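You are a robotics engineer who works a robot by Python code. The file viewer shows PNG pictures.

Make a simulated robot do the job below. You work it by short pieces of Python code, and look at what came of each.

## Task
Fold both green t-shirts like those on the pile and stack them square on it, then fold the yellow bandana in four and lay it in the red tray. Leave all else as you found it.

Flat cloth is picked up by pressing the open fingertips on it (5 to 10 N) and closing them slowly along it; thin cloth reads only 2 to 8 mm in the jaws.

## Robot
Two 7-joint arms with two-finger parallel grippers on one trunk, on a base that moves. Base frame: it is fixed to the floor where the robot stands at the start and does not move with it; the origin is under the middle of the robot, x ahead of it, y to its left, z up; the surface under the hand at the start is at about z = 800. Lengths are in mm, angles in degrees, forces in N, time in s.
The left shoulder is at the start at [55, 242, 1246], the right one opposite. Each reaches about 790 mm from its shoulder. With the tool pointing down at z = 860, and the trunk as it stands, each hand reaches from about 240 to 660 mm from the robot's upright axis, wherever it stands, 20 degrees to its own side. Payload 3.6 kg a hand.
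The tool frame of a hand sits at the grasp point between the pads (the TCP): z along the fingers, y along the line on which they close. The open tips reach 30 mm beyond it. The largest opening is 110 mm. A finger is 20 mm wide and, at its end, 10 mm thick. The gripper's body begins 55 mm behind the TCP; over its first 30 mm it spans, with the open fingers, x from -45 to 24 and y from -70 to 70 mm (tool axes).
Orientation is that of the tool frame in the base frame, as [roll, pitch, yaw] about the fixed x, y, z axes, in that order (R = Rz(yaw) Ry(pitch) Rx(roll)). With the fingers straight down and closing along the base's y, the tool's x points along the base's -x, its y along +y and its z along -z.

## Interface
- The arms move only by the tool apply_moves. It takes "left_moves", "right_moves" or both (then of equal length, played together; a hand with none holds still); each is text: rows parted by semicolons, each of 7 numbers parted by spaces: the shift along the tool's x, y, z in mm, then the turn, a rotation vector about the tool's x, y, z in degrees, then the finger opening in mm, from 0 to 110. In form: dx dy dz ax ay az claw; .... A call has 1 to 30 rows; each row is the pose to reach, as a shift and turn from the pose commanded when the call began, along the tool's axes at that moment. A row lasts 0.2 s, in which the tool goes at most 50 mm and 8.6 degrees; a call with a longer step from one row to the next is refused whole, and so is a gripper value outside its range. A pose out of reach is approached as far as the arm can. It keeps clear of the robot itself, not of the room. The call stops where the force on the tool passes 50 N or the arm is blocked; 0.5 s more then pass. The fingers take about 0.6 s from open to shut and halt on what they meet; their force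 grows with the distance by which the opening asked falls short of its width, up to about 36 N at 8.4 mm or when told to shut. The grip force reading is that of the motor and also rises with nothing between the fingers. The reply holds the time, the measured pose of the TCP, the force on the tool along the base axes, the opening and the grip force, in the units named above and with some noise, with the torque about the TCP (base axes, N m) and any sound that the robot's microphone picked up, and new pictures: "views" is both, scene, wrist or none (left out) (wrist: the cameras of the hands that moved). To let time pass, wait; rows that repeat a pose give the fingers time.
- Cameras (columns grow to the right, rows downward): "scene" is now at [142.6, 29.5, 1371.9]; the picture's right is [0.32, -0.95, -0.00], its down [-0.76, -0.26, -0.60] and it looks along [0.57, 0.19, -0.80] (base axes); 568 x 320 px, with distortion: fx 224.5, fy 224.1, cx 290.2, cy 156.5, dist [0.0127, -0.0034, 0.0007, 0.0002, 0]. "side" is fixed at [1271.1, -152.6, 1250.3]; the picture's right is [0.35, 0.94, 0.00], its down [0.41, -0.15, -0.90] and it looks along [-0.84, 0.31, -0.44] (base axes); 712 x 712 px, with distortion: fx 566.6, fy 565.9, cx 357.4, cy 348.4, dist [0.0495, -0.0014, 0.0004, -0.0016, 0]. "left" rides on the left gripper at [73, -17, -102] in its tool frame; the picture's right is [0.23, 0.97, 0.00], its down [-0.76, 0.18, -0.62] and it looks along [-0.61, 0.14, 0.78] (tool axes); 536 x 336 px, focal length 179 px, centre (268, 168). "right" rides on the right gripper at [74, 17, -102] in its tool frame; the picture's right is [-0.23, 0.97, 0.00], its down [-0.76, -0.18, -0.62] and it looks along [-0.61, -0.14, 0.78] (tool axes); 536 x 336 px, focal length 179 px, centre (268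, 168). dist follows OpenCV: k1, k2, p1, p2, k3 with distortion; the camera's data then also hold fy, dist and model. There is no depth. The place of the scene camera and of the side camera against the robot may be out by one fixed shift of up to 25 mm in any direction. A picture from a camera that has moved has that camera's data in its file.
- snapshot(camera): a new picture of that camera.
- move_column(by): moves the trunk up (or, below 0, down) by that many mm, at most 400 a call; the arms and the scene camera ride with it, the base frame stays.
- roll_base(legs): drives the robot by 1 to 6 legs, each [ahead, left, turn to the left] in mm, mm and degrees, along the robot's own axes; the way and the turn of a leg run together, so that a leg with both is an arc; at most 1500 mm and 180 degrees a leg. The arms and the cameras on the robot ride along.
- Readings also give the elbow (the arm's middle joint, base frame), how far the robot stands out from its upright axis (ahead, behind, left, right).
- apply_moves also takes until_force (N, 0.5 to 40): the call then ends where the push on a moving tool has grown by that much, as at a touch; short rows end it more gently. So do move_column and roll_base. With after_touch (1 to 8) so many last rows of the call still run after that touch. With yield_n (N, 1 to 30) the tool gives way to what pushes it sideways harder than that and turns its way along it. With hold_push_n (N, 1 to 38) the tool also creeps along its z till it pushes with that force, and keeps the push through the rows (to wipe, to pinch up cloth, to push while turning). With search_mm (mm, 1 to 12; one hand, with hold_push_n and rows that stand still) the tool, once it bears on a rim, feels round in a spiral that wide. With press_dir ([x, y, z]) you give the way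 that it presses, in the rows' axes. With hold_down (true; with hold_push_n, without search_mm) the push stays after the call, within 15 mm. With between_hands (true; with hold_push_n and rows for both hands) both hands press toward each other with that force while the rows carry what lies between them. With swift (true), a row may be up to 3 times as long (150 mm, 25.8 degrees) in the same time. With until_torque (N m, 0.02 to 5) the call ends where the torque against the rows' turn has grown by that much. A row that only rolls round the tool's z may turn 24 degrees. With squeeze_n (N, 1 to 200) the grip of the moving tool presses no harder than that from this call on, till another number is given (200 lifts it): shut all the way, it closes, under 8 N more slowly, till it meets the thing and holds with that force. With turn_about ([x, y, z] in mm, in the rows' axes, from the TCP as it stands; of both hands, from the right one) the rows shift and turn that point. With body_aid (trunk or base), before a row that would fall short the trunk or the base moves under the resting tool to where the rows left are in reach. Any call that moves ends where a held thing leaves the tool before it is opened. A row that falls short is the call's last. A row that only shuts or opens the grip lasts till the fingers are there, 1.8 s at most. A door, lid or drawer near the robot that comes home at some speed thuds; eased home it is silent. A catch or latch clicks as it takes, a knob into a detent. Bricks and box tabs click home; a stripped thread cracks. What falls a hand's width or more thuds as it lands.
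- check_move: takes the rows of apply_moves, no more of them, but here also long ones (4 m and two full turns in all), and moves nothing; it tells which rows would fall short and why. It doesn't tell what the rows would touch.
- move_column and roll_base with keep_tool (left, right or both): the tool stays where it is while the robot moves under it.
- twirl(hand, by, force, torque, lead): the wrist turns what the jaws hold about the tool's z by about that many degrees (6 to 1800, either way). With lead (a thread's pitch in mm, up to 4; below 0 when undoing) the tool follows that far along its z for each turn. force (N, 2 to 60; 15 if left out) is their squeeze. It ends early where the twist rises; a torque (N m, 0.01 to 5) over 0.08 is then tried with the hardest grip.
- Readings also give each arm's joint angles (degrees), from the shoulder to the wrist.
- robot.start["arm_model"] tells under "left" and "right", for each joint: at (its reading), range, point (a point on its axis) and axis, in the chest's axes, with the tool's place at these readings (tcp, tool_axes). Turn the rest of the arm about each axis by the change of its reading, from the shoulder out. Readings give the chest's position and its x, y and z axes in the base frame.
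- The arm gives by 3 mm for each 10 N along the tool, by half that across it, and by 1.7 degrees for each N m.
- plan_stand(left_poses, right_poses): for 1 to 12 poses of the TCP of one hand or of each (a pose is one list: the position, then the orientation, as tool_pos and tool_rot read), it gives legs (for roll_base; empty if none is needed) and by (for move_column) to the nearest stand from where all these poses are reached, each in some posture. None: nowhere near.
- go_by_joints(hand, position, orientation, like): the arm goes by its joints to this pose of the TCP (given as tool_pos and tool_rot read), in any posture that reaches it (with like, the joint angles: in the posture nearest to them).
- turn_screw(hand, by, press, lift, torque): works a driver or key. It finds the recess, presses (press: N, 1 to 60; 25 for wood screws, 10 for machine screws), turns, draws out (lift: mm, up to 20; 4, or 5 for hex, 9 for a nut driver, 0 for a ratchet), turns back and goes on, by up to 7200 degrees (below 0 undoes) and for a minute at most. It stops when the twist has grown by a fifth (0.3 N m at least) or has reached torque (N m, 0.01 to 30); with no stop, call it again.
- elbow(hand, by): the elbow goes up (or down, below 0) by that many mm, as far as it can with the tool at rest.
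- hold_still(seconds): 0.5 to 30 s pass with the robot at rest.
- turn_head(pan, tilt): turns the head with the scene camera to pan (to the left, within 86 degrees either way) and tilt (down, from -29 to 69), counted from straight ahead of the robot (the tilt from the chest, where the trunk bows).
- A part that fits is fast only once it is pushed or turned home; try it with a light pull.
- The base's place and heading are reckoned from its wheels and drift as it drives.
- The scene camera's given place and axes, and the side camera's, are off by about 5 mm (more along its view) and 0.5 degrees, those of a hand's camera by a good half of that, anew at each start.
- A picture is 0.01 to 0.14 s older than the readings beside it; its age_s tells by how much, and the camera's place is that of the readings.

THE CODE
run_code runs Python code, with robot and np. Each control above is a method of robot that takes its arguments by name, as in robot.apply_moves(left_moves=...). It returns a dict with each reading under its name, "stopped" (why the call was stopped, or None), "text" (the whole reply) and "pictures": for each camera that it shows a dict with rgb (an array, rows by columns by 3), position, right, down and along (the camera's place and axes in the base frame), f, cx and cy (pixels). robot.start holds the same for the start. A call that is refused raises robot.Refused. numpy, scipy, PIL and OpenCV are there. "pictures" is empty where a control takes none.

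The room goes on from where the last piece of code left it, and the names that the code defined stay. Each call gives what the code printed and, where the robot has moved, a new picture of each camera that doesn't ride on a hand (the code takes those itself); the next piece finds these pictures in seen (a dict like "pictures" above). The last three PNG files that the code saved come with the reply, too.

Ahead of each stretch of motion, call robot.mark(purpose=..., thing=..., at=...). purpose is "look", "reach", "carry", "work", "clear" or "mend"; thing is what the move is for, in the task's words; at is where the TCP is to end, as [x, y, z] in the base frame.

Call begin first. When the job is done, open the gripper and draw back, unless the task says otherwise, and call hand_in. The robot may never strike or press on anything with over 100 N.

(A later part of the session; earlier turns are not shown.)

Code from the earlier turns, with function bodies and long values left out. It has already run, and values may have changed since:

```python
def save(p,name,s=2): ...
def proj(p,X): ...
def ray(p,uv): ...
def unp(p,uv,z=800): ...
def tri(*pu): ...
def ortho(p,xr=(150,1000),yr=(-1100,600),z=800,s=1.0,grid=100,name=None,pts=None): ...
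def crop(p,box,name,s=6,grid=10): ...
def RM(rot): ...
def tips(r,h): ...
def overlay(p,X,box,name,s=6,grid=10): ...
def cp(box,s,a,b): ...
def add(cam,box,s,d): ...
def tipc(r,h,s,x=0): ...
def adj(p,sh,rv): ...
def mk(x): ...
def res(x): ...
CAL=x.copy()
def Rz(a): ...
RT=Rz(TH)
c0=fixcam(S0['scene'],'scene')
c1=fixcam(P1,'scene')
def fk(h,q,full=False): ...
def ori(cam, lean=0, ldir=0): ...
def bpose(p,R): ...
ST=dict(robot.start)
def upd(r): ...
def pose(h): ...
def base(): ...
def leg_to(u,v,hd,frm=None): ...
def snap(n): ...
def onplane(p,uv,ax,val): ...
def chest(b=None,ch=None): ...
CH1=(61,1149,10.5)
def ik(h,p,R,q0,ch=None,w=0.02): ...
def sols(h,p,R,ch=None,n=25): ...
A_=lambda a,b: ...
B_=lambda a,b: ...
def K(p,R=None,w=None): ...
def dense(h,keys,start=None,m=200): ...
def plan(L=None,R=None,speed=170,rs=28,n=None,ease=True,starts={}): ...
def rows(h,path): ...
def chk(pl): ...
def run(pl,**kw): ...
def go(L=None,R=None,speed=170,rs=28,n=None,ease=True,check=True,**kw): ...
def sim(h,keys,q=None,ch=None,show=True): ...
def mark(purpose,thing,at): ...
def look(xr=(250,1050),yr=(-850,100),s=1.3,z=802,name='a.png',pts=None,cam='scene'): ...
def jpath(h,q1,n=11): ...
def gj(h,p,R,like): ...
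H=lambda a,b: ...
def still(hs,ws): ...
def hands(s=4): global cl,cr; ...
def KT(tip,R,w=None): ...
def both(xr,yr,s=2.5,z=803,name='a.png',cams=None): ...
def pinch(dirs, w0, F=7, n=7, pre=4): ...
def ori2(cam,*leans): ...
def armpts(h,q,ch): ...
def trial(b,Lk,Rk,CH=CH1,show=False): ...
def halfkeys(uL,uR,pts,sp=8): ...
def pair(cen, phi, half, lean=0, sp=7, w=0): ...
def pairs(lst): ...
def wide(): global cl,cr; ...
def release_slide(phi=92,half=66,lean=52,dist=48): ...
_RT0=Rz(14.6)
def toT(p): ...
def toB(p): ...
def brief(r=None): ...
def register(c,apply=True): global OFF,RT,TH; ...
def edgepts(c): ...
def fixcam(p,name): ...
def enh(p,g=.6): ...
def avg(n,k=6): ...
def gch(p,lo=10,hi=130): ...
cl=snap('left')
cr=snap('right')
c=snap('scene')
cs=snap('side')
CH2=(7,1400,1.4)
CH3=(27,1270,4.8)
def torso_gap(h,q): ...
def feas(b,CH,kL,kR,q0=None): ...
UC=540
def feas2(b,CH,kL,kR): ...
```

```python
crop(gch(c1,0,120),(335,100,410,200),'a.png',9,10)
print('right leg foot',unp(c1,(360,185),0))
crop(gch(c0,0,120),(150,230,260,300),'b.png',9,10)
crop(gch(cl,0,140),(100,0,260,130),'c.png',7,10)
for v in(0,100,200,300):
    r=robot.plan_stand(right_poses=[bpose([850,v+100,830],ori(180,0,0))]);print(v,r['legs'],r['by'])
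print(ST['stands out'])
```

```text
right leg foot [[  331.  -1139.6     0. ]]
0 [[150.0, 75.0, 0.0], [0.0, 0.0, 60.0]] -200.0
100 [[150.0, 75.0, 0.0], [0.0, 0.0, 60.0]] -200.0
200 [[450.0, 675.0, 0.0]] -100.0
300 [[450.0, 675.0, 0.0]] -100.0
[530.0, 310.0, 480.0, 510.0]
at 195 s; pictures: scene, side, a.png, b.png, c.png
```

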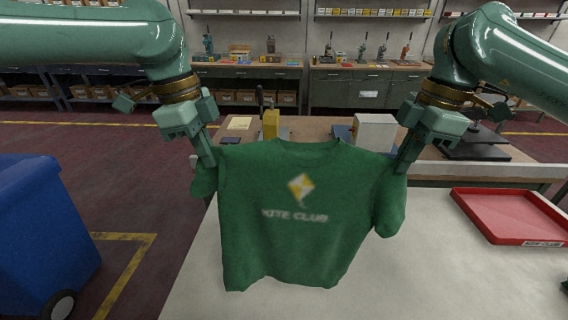

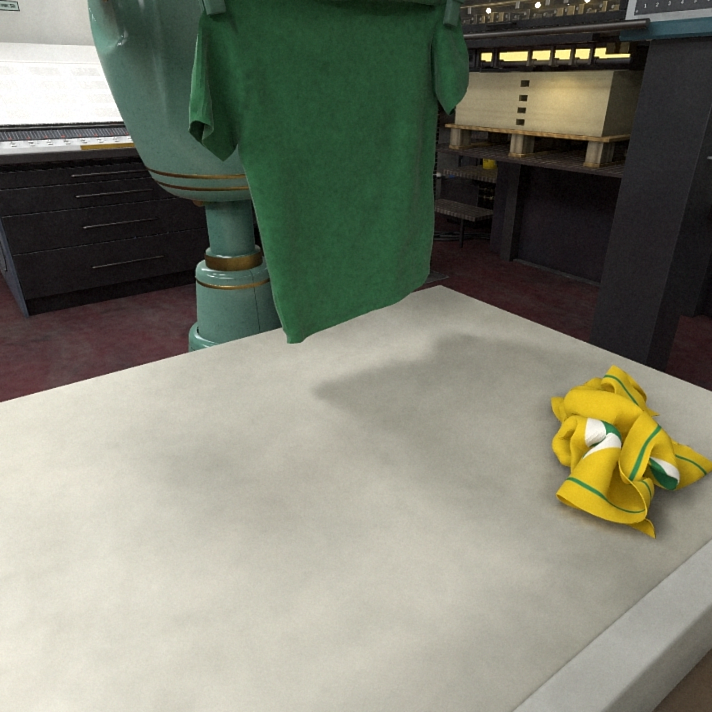

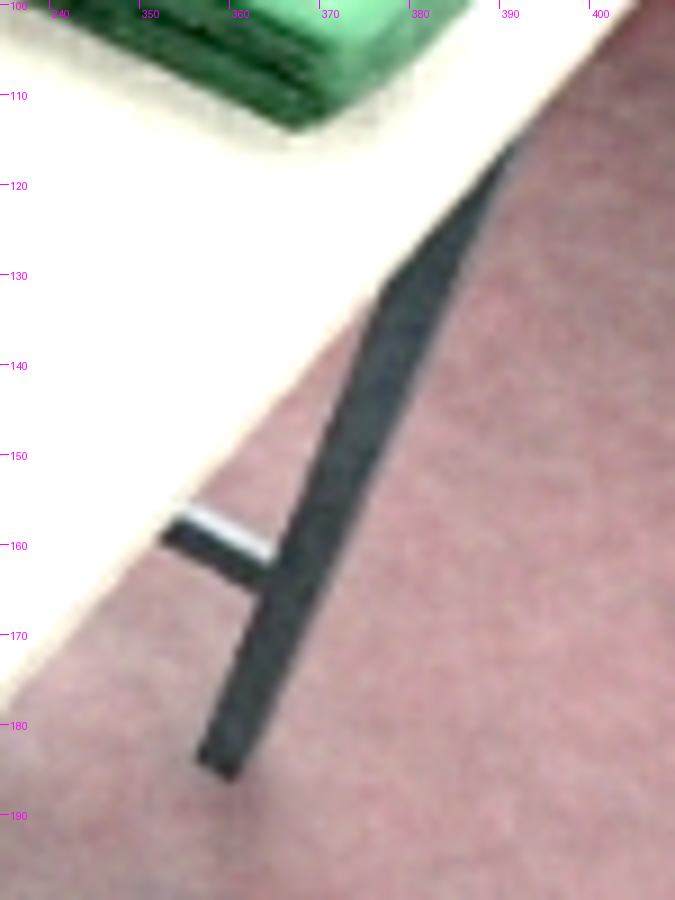

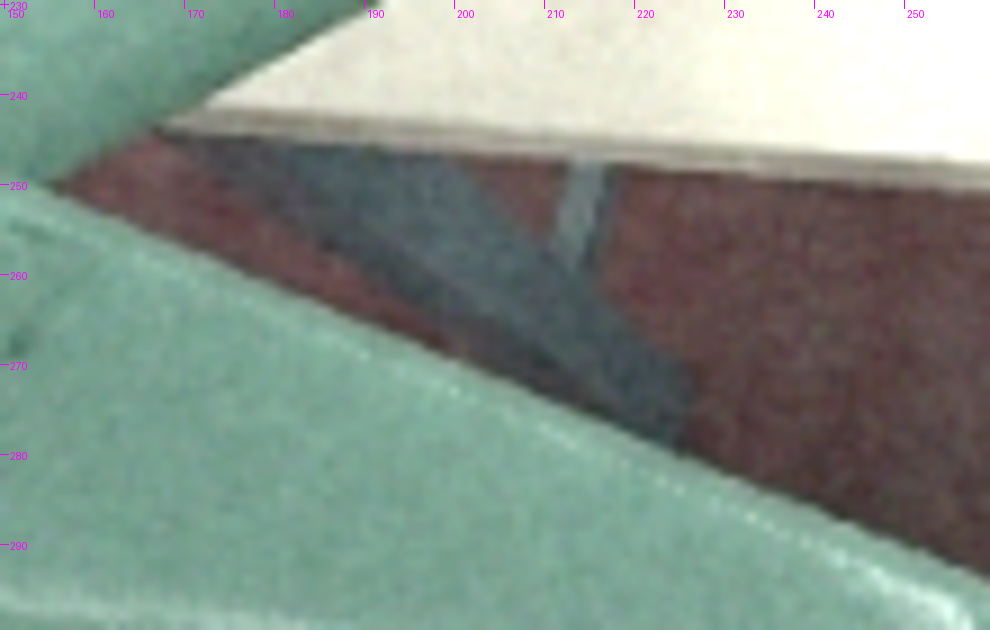

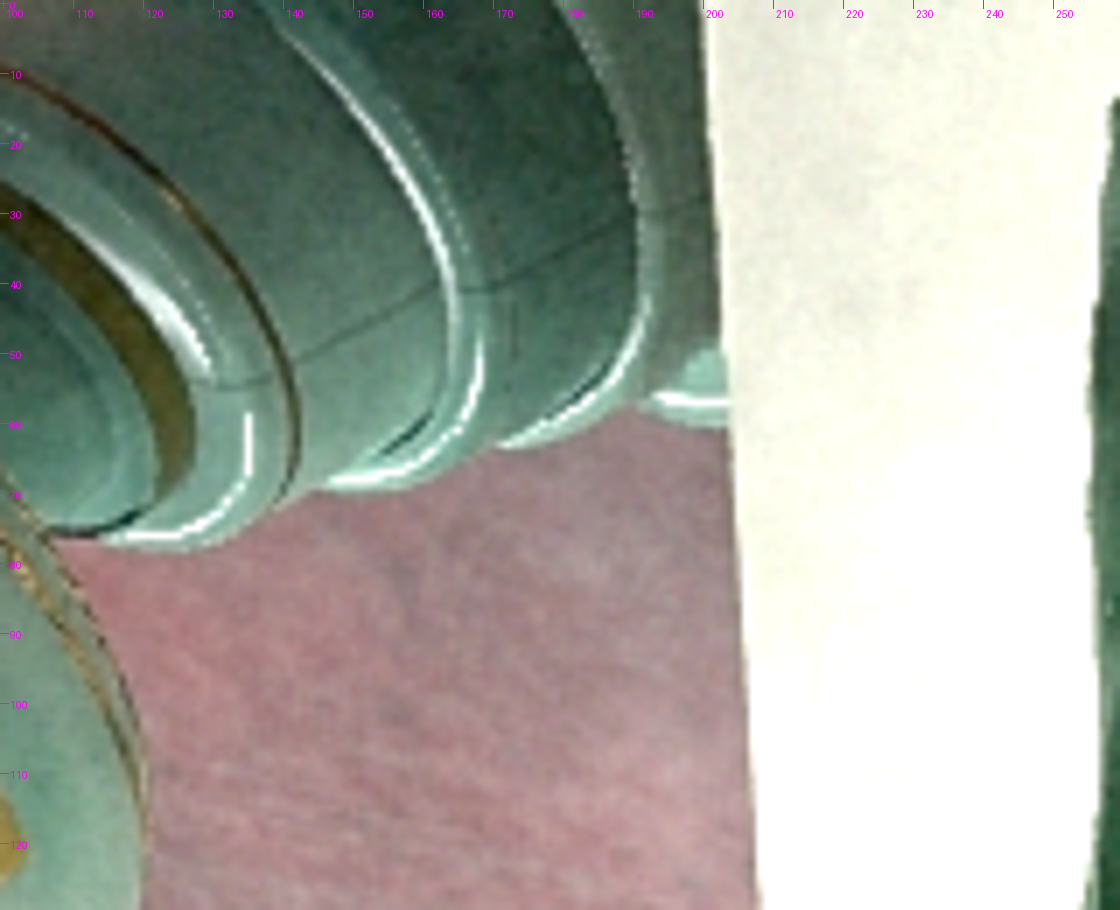

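```python
def pair2(cen,phi,half,lean=0,spL=7,spR=7,w=0):
    return pair(cen,phi,half,lean,spL,w)[0],pair(cen,phi,half,lean,spR,w)[1]
for b,dv,uc in(((112,0,62),395,510),((112,0,68),395,510)):
    for CH,z,l in((CH2,1300,0),(CH2,1100,0),(CH2,980,5),(CH3,850,10),(CH3,825,30)):
        print(b,dv,CH[1],z,*feas2(b,CH,*pair2([uc,dv,z],180,175,l,10,2)))
ortho(cr,xr=(-350,450),yr=(-400,450),z=150,s=1.2,name='a.png');ortho(cl,xr=(-350,450),yr=(-400,450),z=150,s=1.2,name='b.png')
```

```text
(112, 0, 62) 395 1400 1300 7 177 [ 103   14  -84   86  134 -109   47] [ 103   13  -92   11  138 -127  -75] [  14.  426. 1464.] [ 519.  158. 1461.]
(112, 0, 62) 395 1400 1100 3 183 [ 83  14 -94  88 106 -88  39] [ 84  14 -97  11 129 -99 -90] [  12.  430. 1353.] [ 522.  160. 1359.]
(112, 0, 62) 395 1400 980 12 166 [  74   10 -105   80   88  -73   36] [  72   14  -91   11  119  -78 -101] [  29.  409. 1301.] [ 517.  145. 1297.]
(112, 0, 62) 395 1270 850 0 160 [  78   10 -108   87   81  -76   47] [ 76  28 -97  37 117 -69 -92] [  38.  428. 1171.] [ 582.  112. 1174.]
(112, 0, 62) 395 1270 825 0 109 [  78    0 -120   87   65  -86   70] [  68   41  -91   56  107  -40 -101] [  78.  403. 1162.] [ 614.   42. 1151.]
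(112, 0, 68) 395 1400 1300 0 164 [ 102    5  -83   79  133 -110   42] [ 106   31  -98   35  143 -125  -64] [  13.  400. 1461.] [ 577.  135. 1467.]
(112, 0, 68) 395 1400 1100 0 170 [ 83   6 -94  81 107 -88  34] [ 86  34 -98  41 127 -96 -77] [  10.  403. 1350.] [ 589.  130. 1371.]
(112, 0, 68) 395 1400 980 0 152 [  74    2 -105   72   90  -72   30] [ 73  28 -97  28 122 -76 -93] [  26.  382. 1297.] [ 562.  140. 1304.]
(112, 0, 68) 395 1270 850 0 147 [  78    2 -108   81   83  -75   41] [ 76  41 -98  52 114 -66 -85] [  31.  402. 1169.] [ 614.  104. 1185.]
(112, 0, 68) 395 1270 825 0 107 [  77   -6 -120   82   65  -83   64] [ 67  52 -94  65 104 -35 -96] [  66.  380. 1161.] [ 635.   44. 1165.]
at 195 s; pictures: a.png, b.png
```

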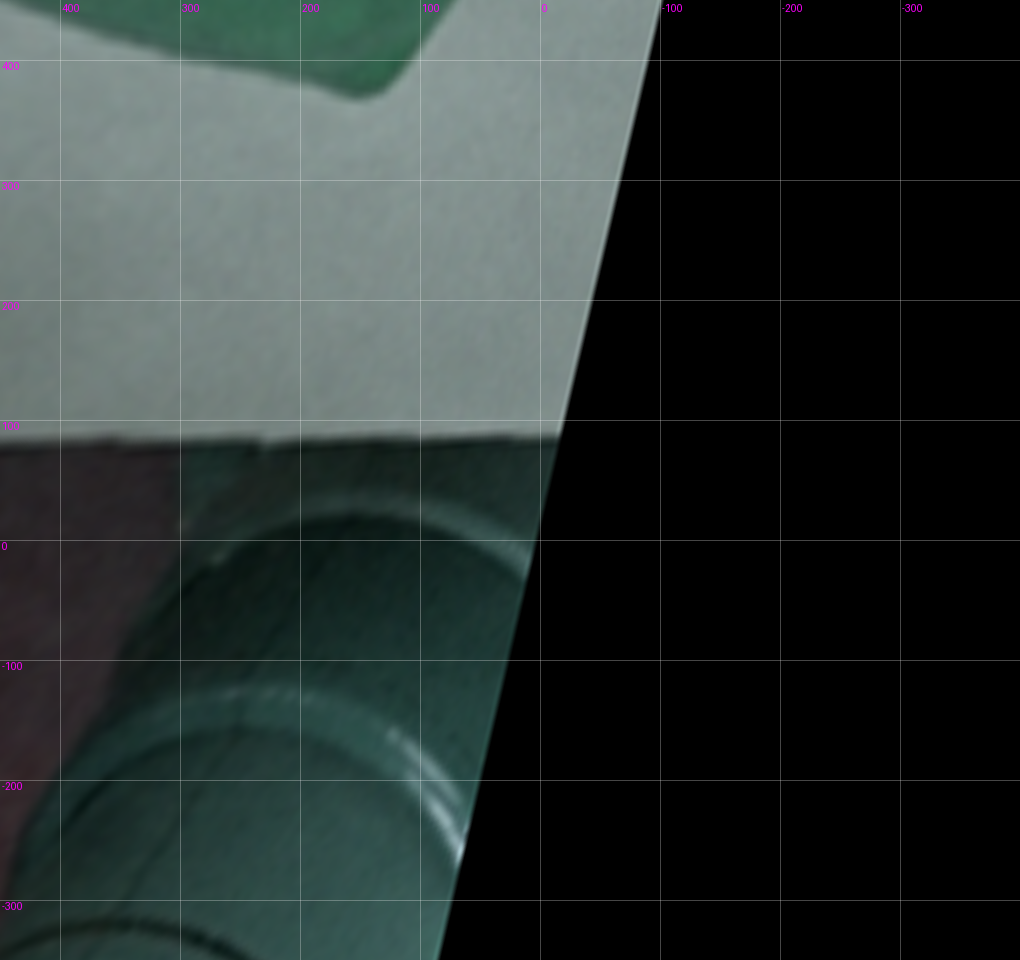

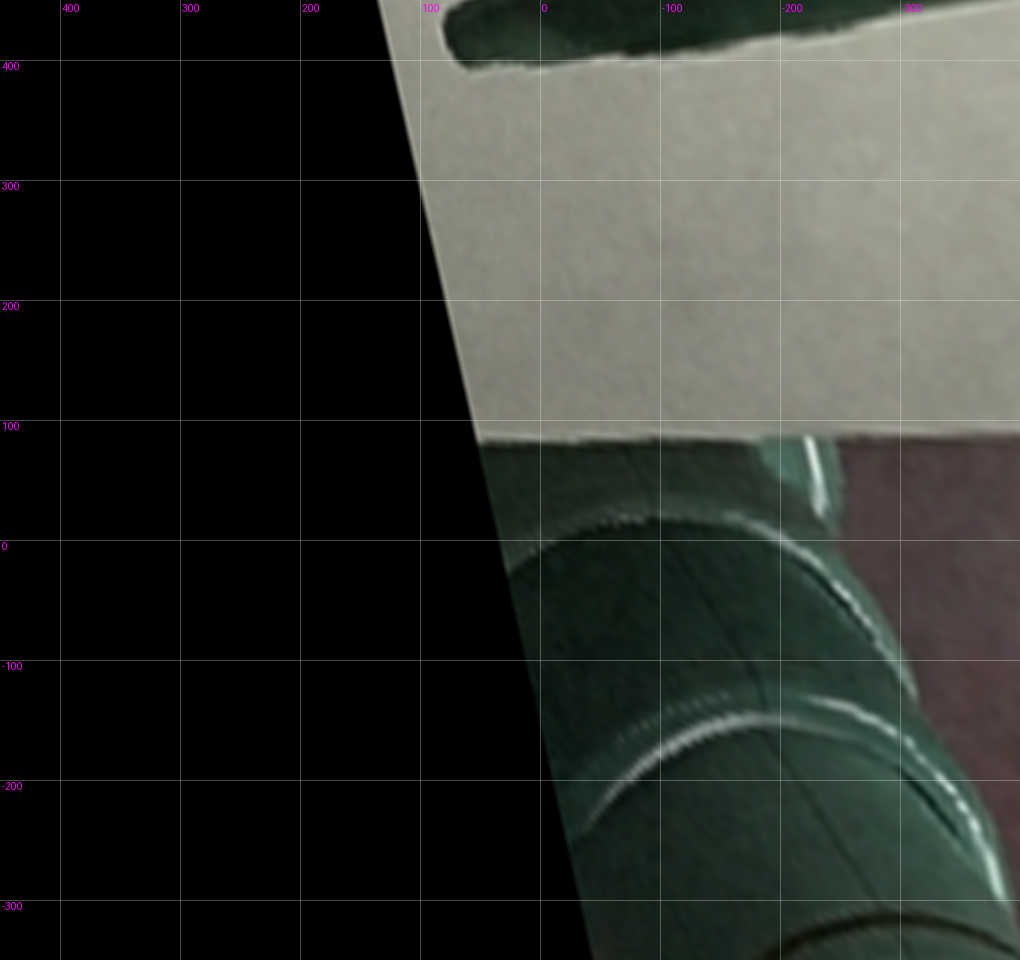

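```python
mark('carry','green t-shirt: lay it face down on the table',[510,460,880])
r=upd(robot.roll_base(legs=[leg_to(108,55,70)]));brief(r)
def pairs2(lst):
    o=[pair2(*a) for a in lst];return dict(L=[a for a,b in o],R=[b for a,b in o])
def tip(h): p,R=pose(h);return p+30*R[:,2]
print(tip('left'),tip('right'))
go(**pairs2([([420,470,1295],170,174.5,0,11,7),([505,466,1270],180,174.5,0,10,2)]),speed=150)
r=upd(robot.turn_head(pan=-28,tilt=52))
c=snap('scene');register(c,False)
ortho(c,xr=(150,1050),yr=(-300,800),s=1,name='a.png')
```

```text
left [ 117.9  557.  1329. ] z [ 0.19 -0.08 -0.98] x [-0.91  0.36 -0.21] w 3.0 g 28.6 F [ 1.6 -1.1 -0.1] q [ 121   36 -112   90  149  -92  -16] el [-179.  444. 1523.]
right [ 456.3  425.4 1330. ] z [-0.19  0.07 -0.98] x [ 0.91 -0.35 -0.2 ] w 2.2 g 33.0 F [-1.6  0.4 -0.5] q [  91   43  -68   94  144 -128   11] el [ 609.  169. 1411.]
t 198.8 base [102.8  56.1  70.2] chest [ 111.   63. 1401.] bow 1.4
[ 123.73  554.74 1299.66] [ 450.63  427.56 1300.62]
9 rows: every row is in reach
left [ 325.4  465.6 1300.1] z [ 0.17 -0.   -0.99] x [-0.99 -0.   -0.17] w 3.0 g 28.7 F [ 1.3 -0.  -0.3] q [ 118    0 -112   75  146  -81   19] el [   9.  422. 1531.]
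right [ 680.6  465.5 1299.7] z [-0.03 -0.   -1.  ] x [ 1.    0.   -0.03] w 2.2 g 32.4 F [-1.1 -0.3 -0.1] q [  90   33  -58   40  120 -140  -53] el [ 578.  209. 1411.]
t 201.7 base [102.7  56.2  70.2] chest [ 110.   64. 1402.] bow 1.4
reg [-4.35 11.52 -0.49] {'near': (10, 4.3), 'far': (20, -0.7), 'left': (28, -0.0), 'right': (0, 0.0)}
at 203 s; pictures: scene, side, a.png
```

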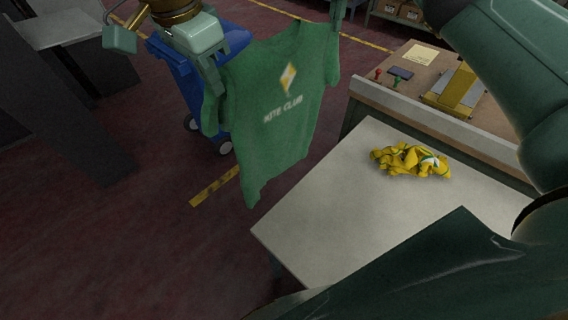

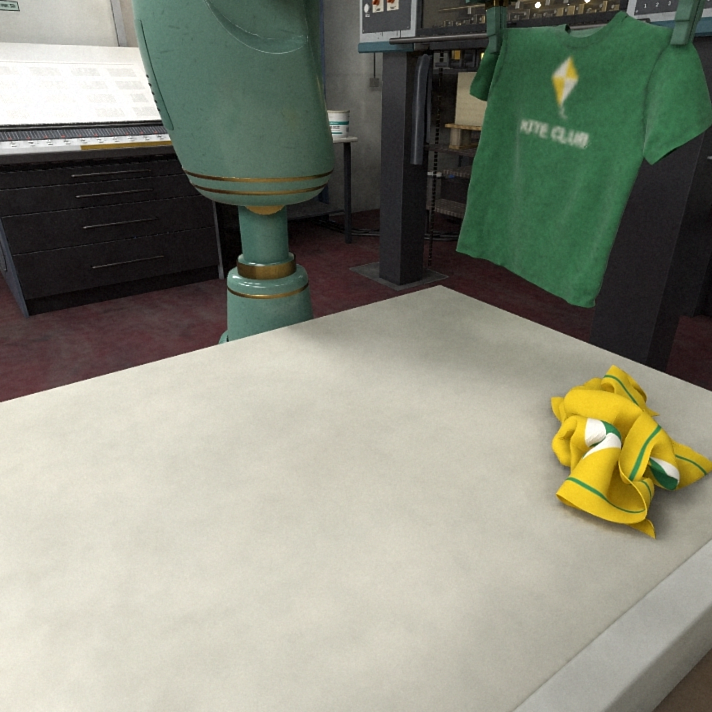

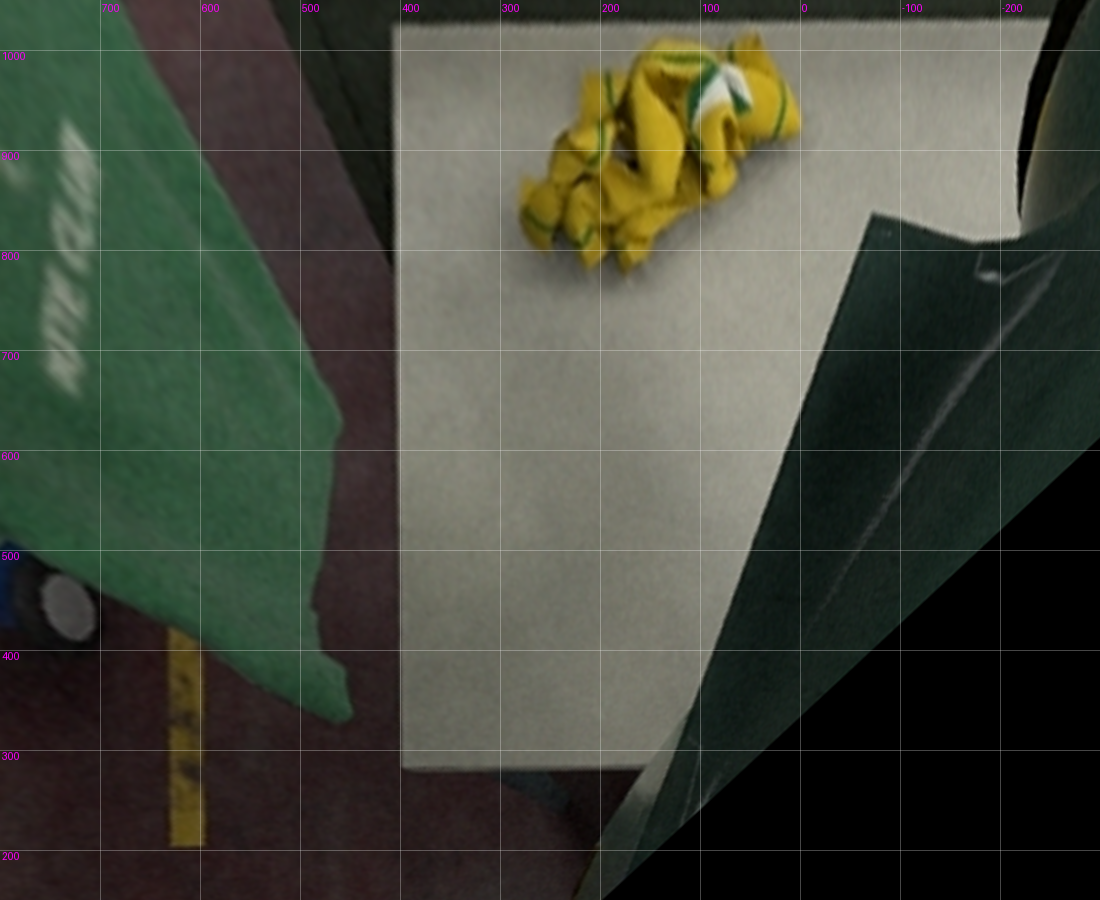

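```python
_HEADfix=True
def _fc(p,name):
    if name=='side':
        q=adj(p,CAL[6:9],CAL[9:12])
        for k in('position','right','down','along'): q[k]=q[k]@_RT0
        return q
    if name=='scene': q=adj(p,CAL[0:3],CAL[3:6])
    elif name=='right': q=adj(p,np.zeros(3),CAL[15:18])
    else: q=adj(p,np.zeros(3),CAL[21:24])
    q['position']=toT(q['position'])
    for k in('right','down','along'): q[k]=q[k]@RT
    return q
register(snap('scene'))
r=upd(robot.move_column(by=-150));brief(r)
m=(tip('left')+tip('right'))/2;print(m,tip('left')-tip('right'))
go(**pairs2([([514,468,1000],180,174,6,0,-4),([522,466,850],180,173,16,-9,-9)]),speed=170)
c=snap('scene');cs=snap('side');wide()
```

```text
reg [-1.37 -1.77 -0.54] {'near': (10, 4.3), 'far': (18, -0.7), 'left': (28, -0.0), 'right': (0, 0.0)}
left [ 328.   460.9 1151.3] z [ 0.17 -0.01 -0.99] x [-0.99  0.01 -0.17] w 3.0 g 28.4 F [ 1.1 -0.2 -0.6] q [111   5 -93  82 134 -97  36] el [   6.  470. 1329.]
right [ 682.9  457.1 1150.8] z [-0.03  0.   -1.  ] x [ 1.   -0.01 -0.03] w 2.2 g 32.6 F [-1.   0.6 -0.2] q [  93   41  -61   55  130 -143  -42] el [ 613.  193. 1250.]
t 205.8 base [101.9  53.4  69.6] chest [ 118.   85. 1250.] bow 5.6
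[ 507.5   458.91 1121.28] [-348.8     3.59    0.92]
10 rows: every row is in reach
left [355.2 458.7 877.5] z [-0.15  0.27 -0.95] x [-0.99 -0.04  0.15] w 3.0 g 28.4 F [ 0.3  0.2 -0.7] q [  82  -20 -114   52  104  -93   38] el [ 117.  398. 1170.]
right [691.8 459.  877.7] z [ 0.16  0.27 -0.95] x [ 0.99 -0.04  0.15] w 2.2 g 31.7 F [-0.2  0.   0. ] q [ 53  45 -52  68  76 -80 -69] el [ 608.  125. 1102.]
t 209.4 base [101.9  53.4  69.6] chest [ 119.   86. 1250.] bow 5.6
at 210 s; pictures: scene, side, h.png
```

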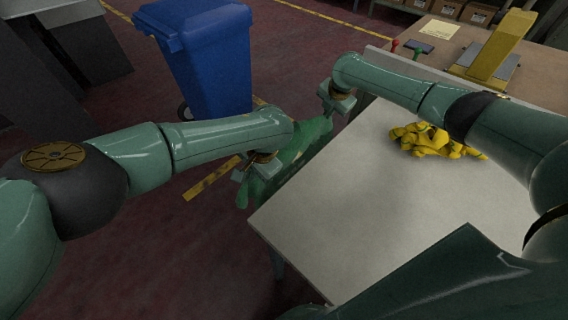

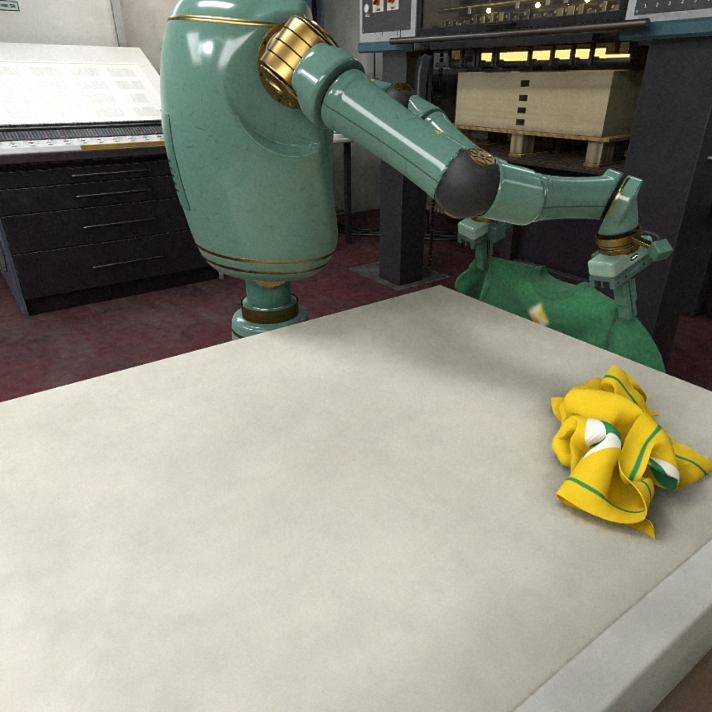

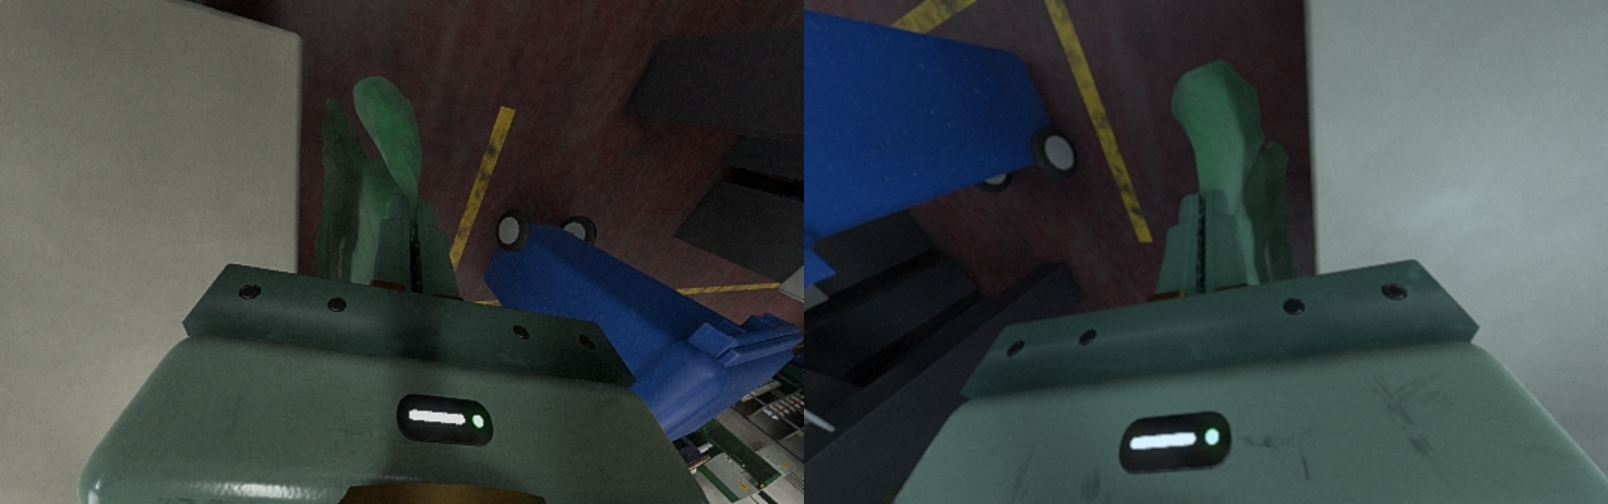

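```python
mark('carry','green t-shirt: draw it flat onto the table',[515,-400,860])
go(**pairs2([([517,420,846],180,175,26,-9,-9),([513,350,838],180,175,34,-9,-9)]),speed=110)
b=base()
r=upd(robot.roll_base(legs=[leg_to(b[0],b[1]-230,b[2])]));brief(r)
c=snap('scene');cs=snap('side');wide()
crop(cs,(330,200,660,420),'c.png',4,0)
```

```text
7 rows: every row is in reach
left [342.7 334.  862. ] z [-0.16  0.55 -0.82] x [-0.99 -0.09  0.13] w 2.7 g 28.9 F [ 0.7  0.4 -0.3] q [  62  -24 -106   69   84 -131   80] el [ 117.  345. 1089.]
right [682.9 333.2 863.3] z [ 0.15  0.55 -0.82] x [ 0.99 -0.09  0.13] w 2.2 g 32.0 F [-0.4  0.1  0.8] q [ 22  72 -46 100  57 -40 -60] el [ 642.  -33. 1145.]
t 212.3 base [101.9  53.4  69.6] chest [ 119.   85. 1250.] bow 5.6
left [340.6  96.6 862.8] z [-0.15  0.55 -0.82] x [-0.99 -0.08  0.13] w 2.7 g 28.5 F [ 0.9 -0.  -0.1] q [  62  -24 -106   69   85 -131   80] el [ 115.  112. 1089.]
right [681.3  92.9 863.3] z [ 0.16  0.55 -0.82] x [ 0.99 -0.1   0.13] w 2.2 g 32.0 F [-0.3 -0.4  0.8] q [ 22  72 -46 100  57 -40 -60] el [ 638. -271. 1145.]
t 214.4 base [ 102.  -182.3   68.9] chest [ 114. -150. 1251.] bow 5.4
at 216 s; pictures: scene, side, h.png, c.png
```

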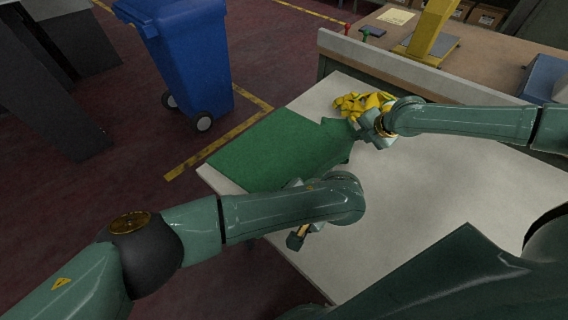

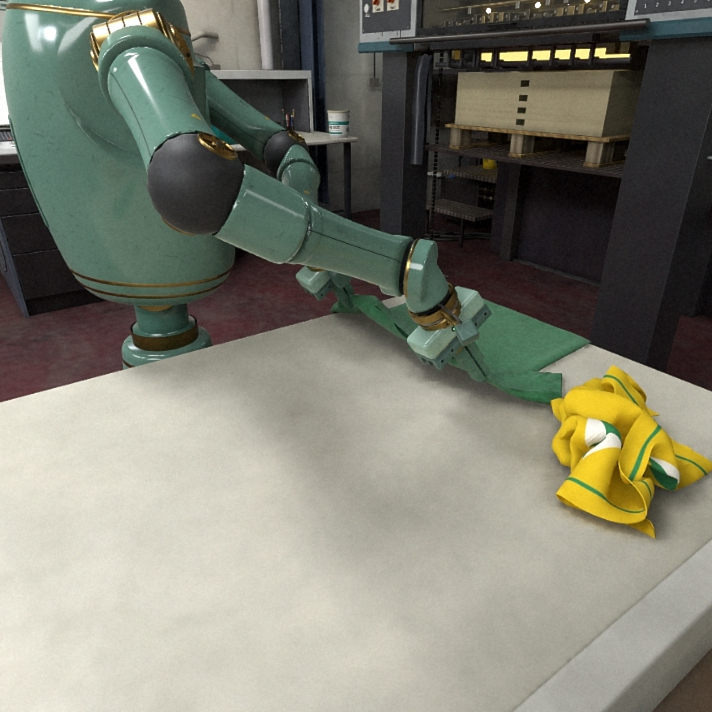

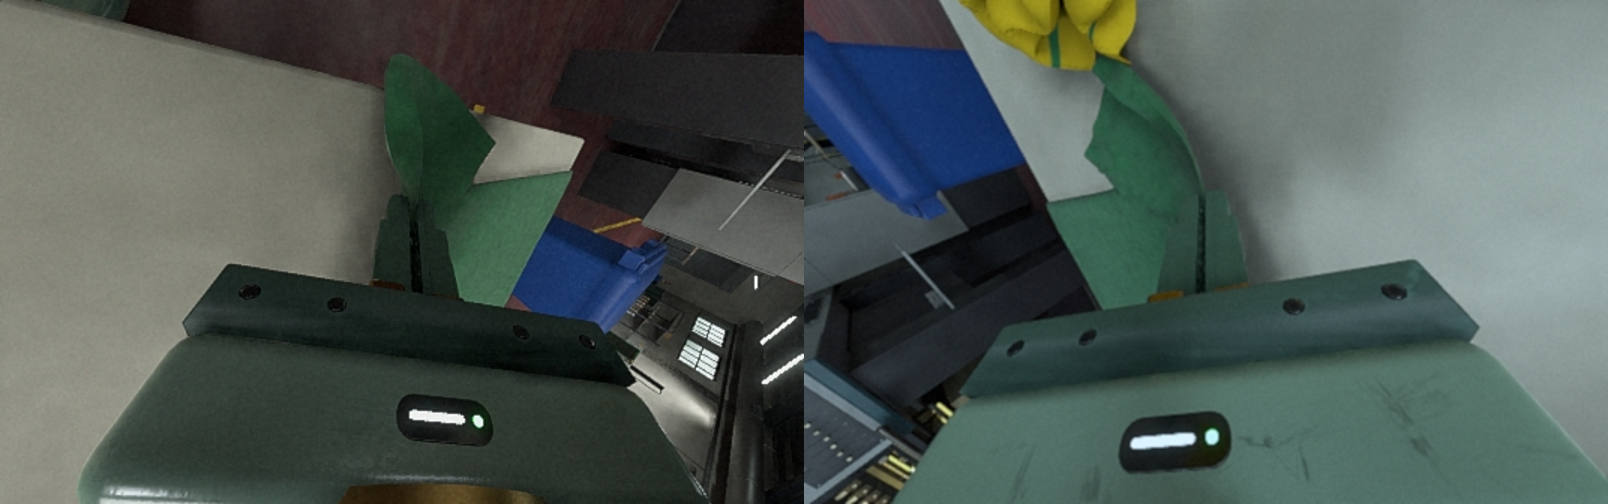

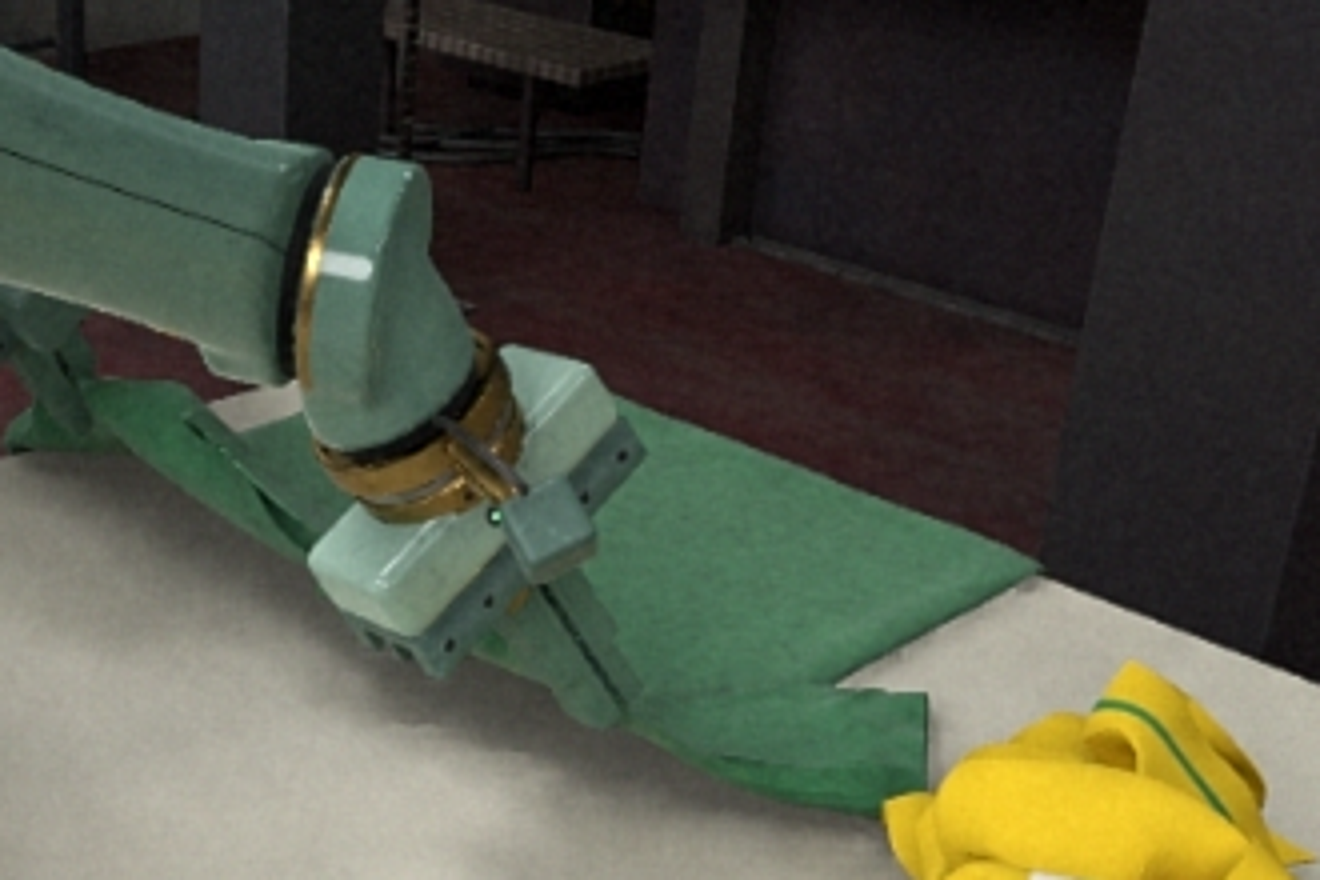

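```python
b=base();hd=b[2]
w1=(b[0]-12,b[1]-70,hd);w2=(143,b[1]-380,hd);w3=(143,b[1]-520,hd)
r=upd(robot.roll_base(legs=[leg_to(*w1),leg_to(*w2,frm=w1),leg_to(*w3,frm=w2)]));brief(r)
c=snap('scene');register(c);c=snap('scene');cs=snap('side');wide()
ortho(cs,xr=(200,950),yr=(-600,250),s=1.4,name='a.png',z=803,grid=50);print(tip('left'),tip('right'))
```

```text
left [ 381.8 -431.8  862.1] z [-0.15  0.55 -0.82] x [-0.99 -0.07  0.13] w 2.7 g 28.6 F [ 0.2  0.5 -0.5] q [  62  -23 -106   69   85 -131   80] el [ 156. -417. 1089.]
right [ 722.6 -437.4  862.7] z [ 0.16  0.55 -0.82] x [ 0.99 -0.1   0.13] w 2.2 g 32.0 F [-0.3 -0.1  0.8] q [ 22  72 -46 100  57 -40 -60] el [ 677. -802. 1145.]
t 220.3 base [ 139.3 -706.1   68.7] chest [ 155. -677. 1250.] bow 5.6
reg [-8.32  2.82  0.51] {'near': (31, 1.4), 'far': (28, -2.3), 'left': (28, -0.0), 'right': (0, 0.0)}
[ 372.59 -409.08  837.5 ] [ 722.92 -411.65  838.12]
at 222 s; pictures: scene, side, h.png, a.png
```

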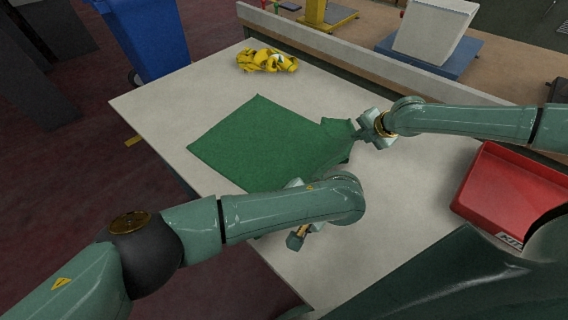

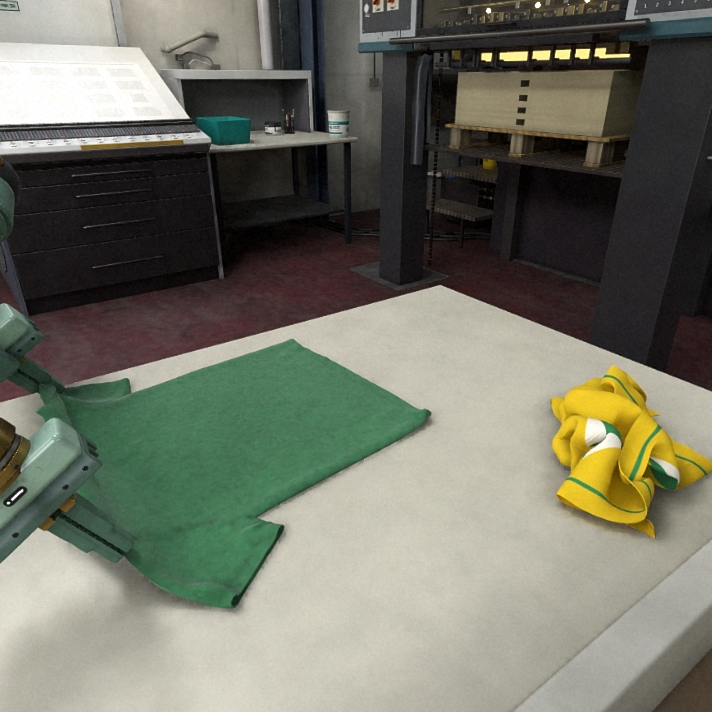

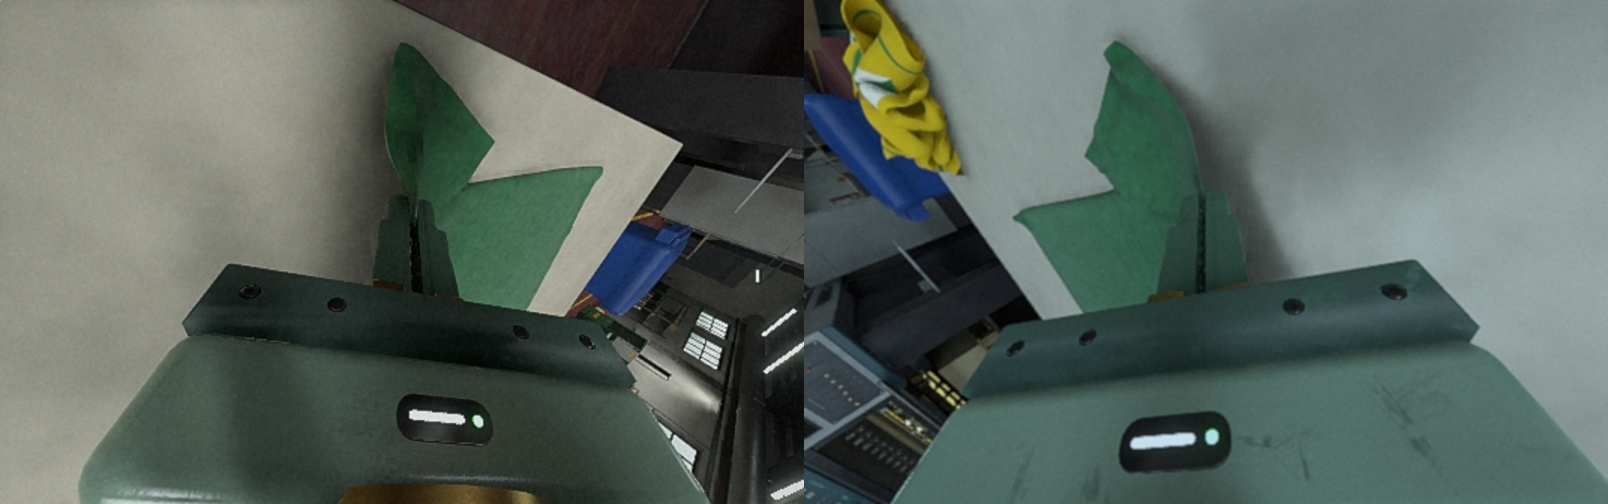

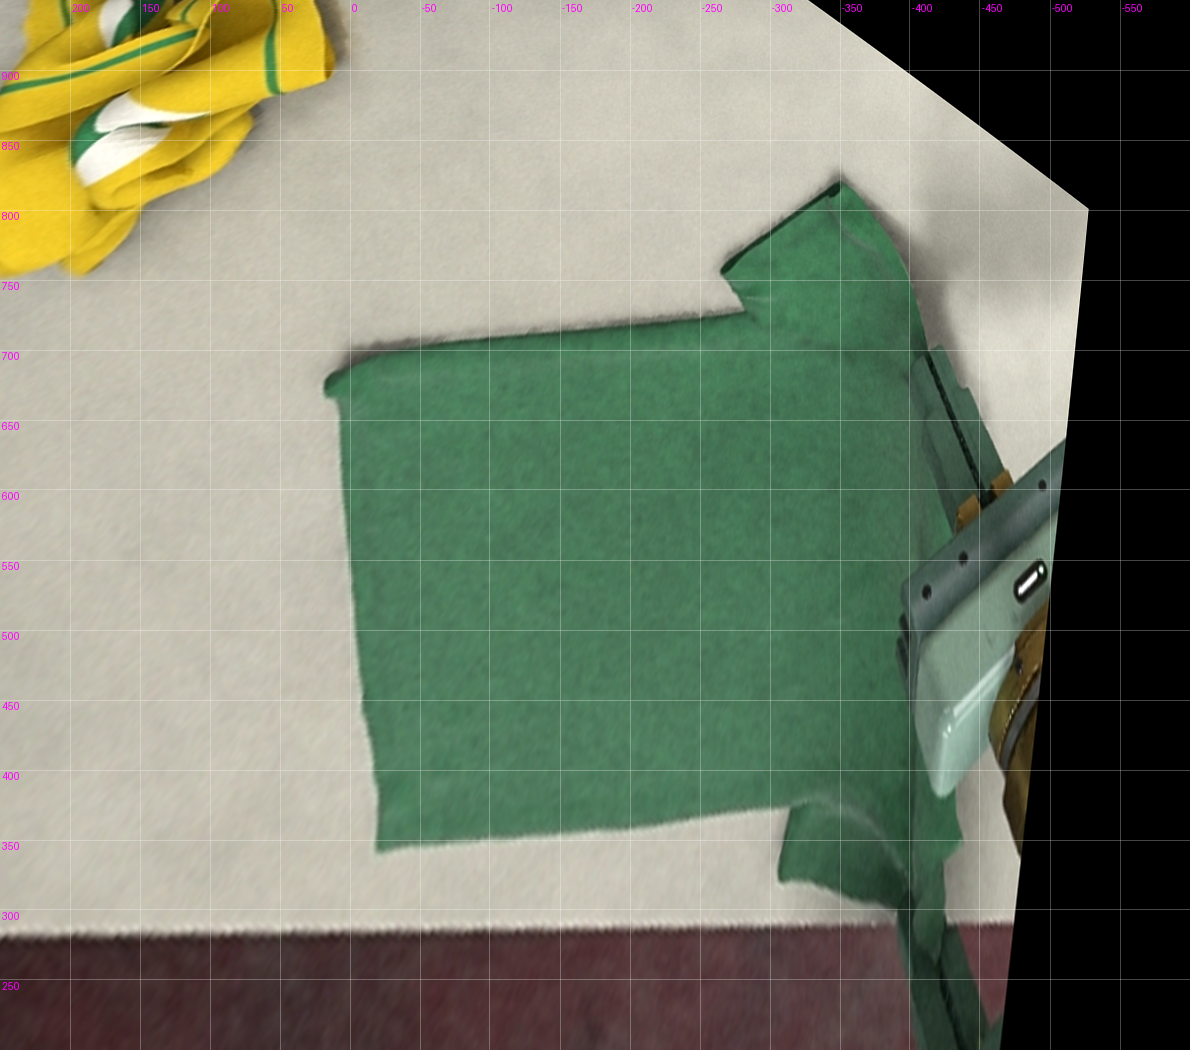

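```python
pl=plan(**pairs2([([562,-420,816],180,174,38,-7,-7)]),speed=60)
starts={};pl2={}
for h in('left','right'):
    p,R,_=pl[h][-1];up=R[:,1]*np.sign(R[2,1]);back=np.array([0,-1,.18])
    pl2[h]=[(p+up*3,R,12),(p+up*9,R,24),(p+up*12,R,30),(p+up*12+back*12,R,30),(p+up*12+back*30,R,30),(p+up*12+back*45+[0,0,6],R,30)]
    starts[h]=pl2[h][-1]
p3=plan(**pairs2([([562,-455,880],180,174,22,-4,-4,40),([562,-430,930],180,174,5,0,0,44)]),starts=starts,speed=150,rs=34)
full={h:pl[h]+pl2[h]+p3[h] for h in pl}
mark('clear','green t-shirt, lying flat',[562,-430,960])
if chk(full): run(full)
cs=snap('side');ortho(cs,xr=(200,950),yr=(-600,250),s=1.4,name='a.png',z=803,grid=50);wide()
```

```text
15 rows: left hand would fall short: row 1, 2, 3, 4, 5, 6, 7, 8, 9, 10, 11 (row 1: the arm would meet the robot's body; short by 4.0 mm and 1.0 degrees; another posture of the arm reaches the last pose; with body_aid the robot looks for a place from which the rows are in reach)
at 222 s; pictures: scene, side, a.png, h.png
```

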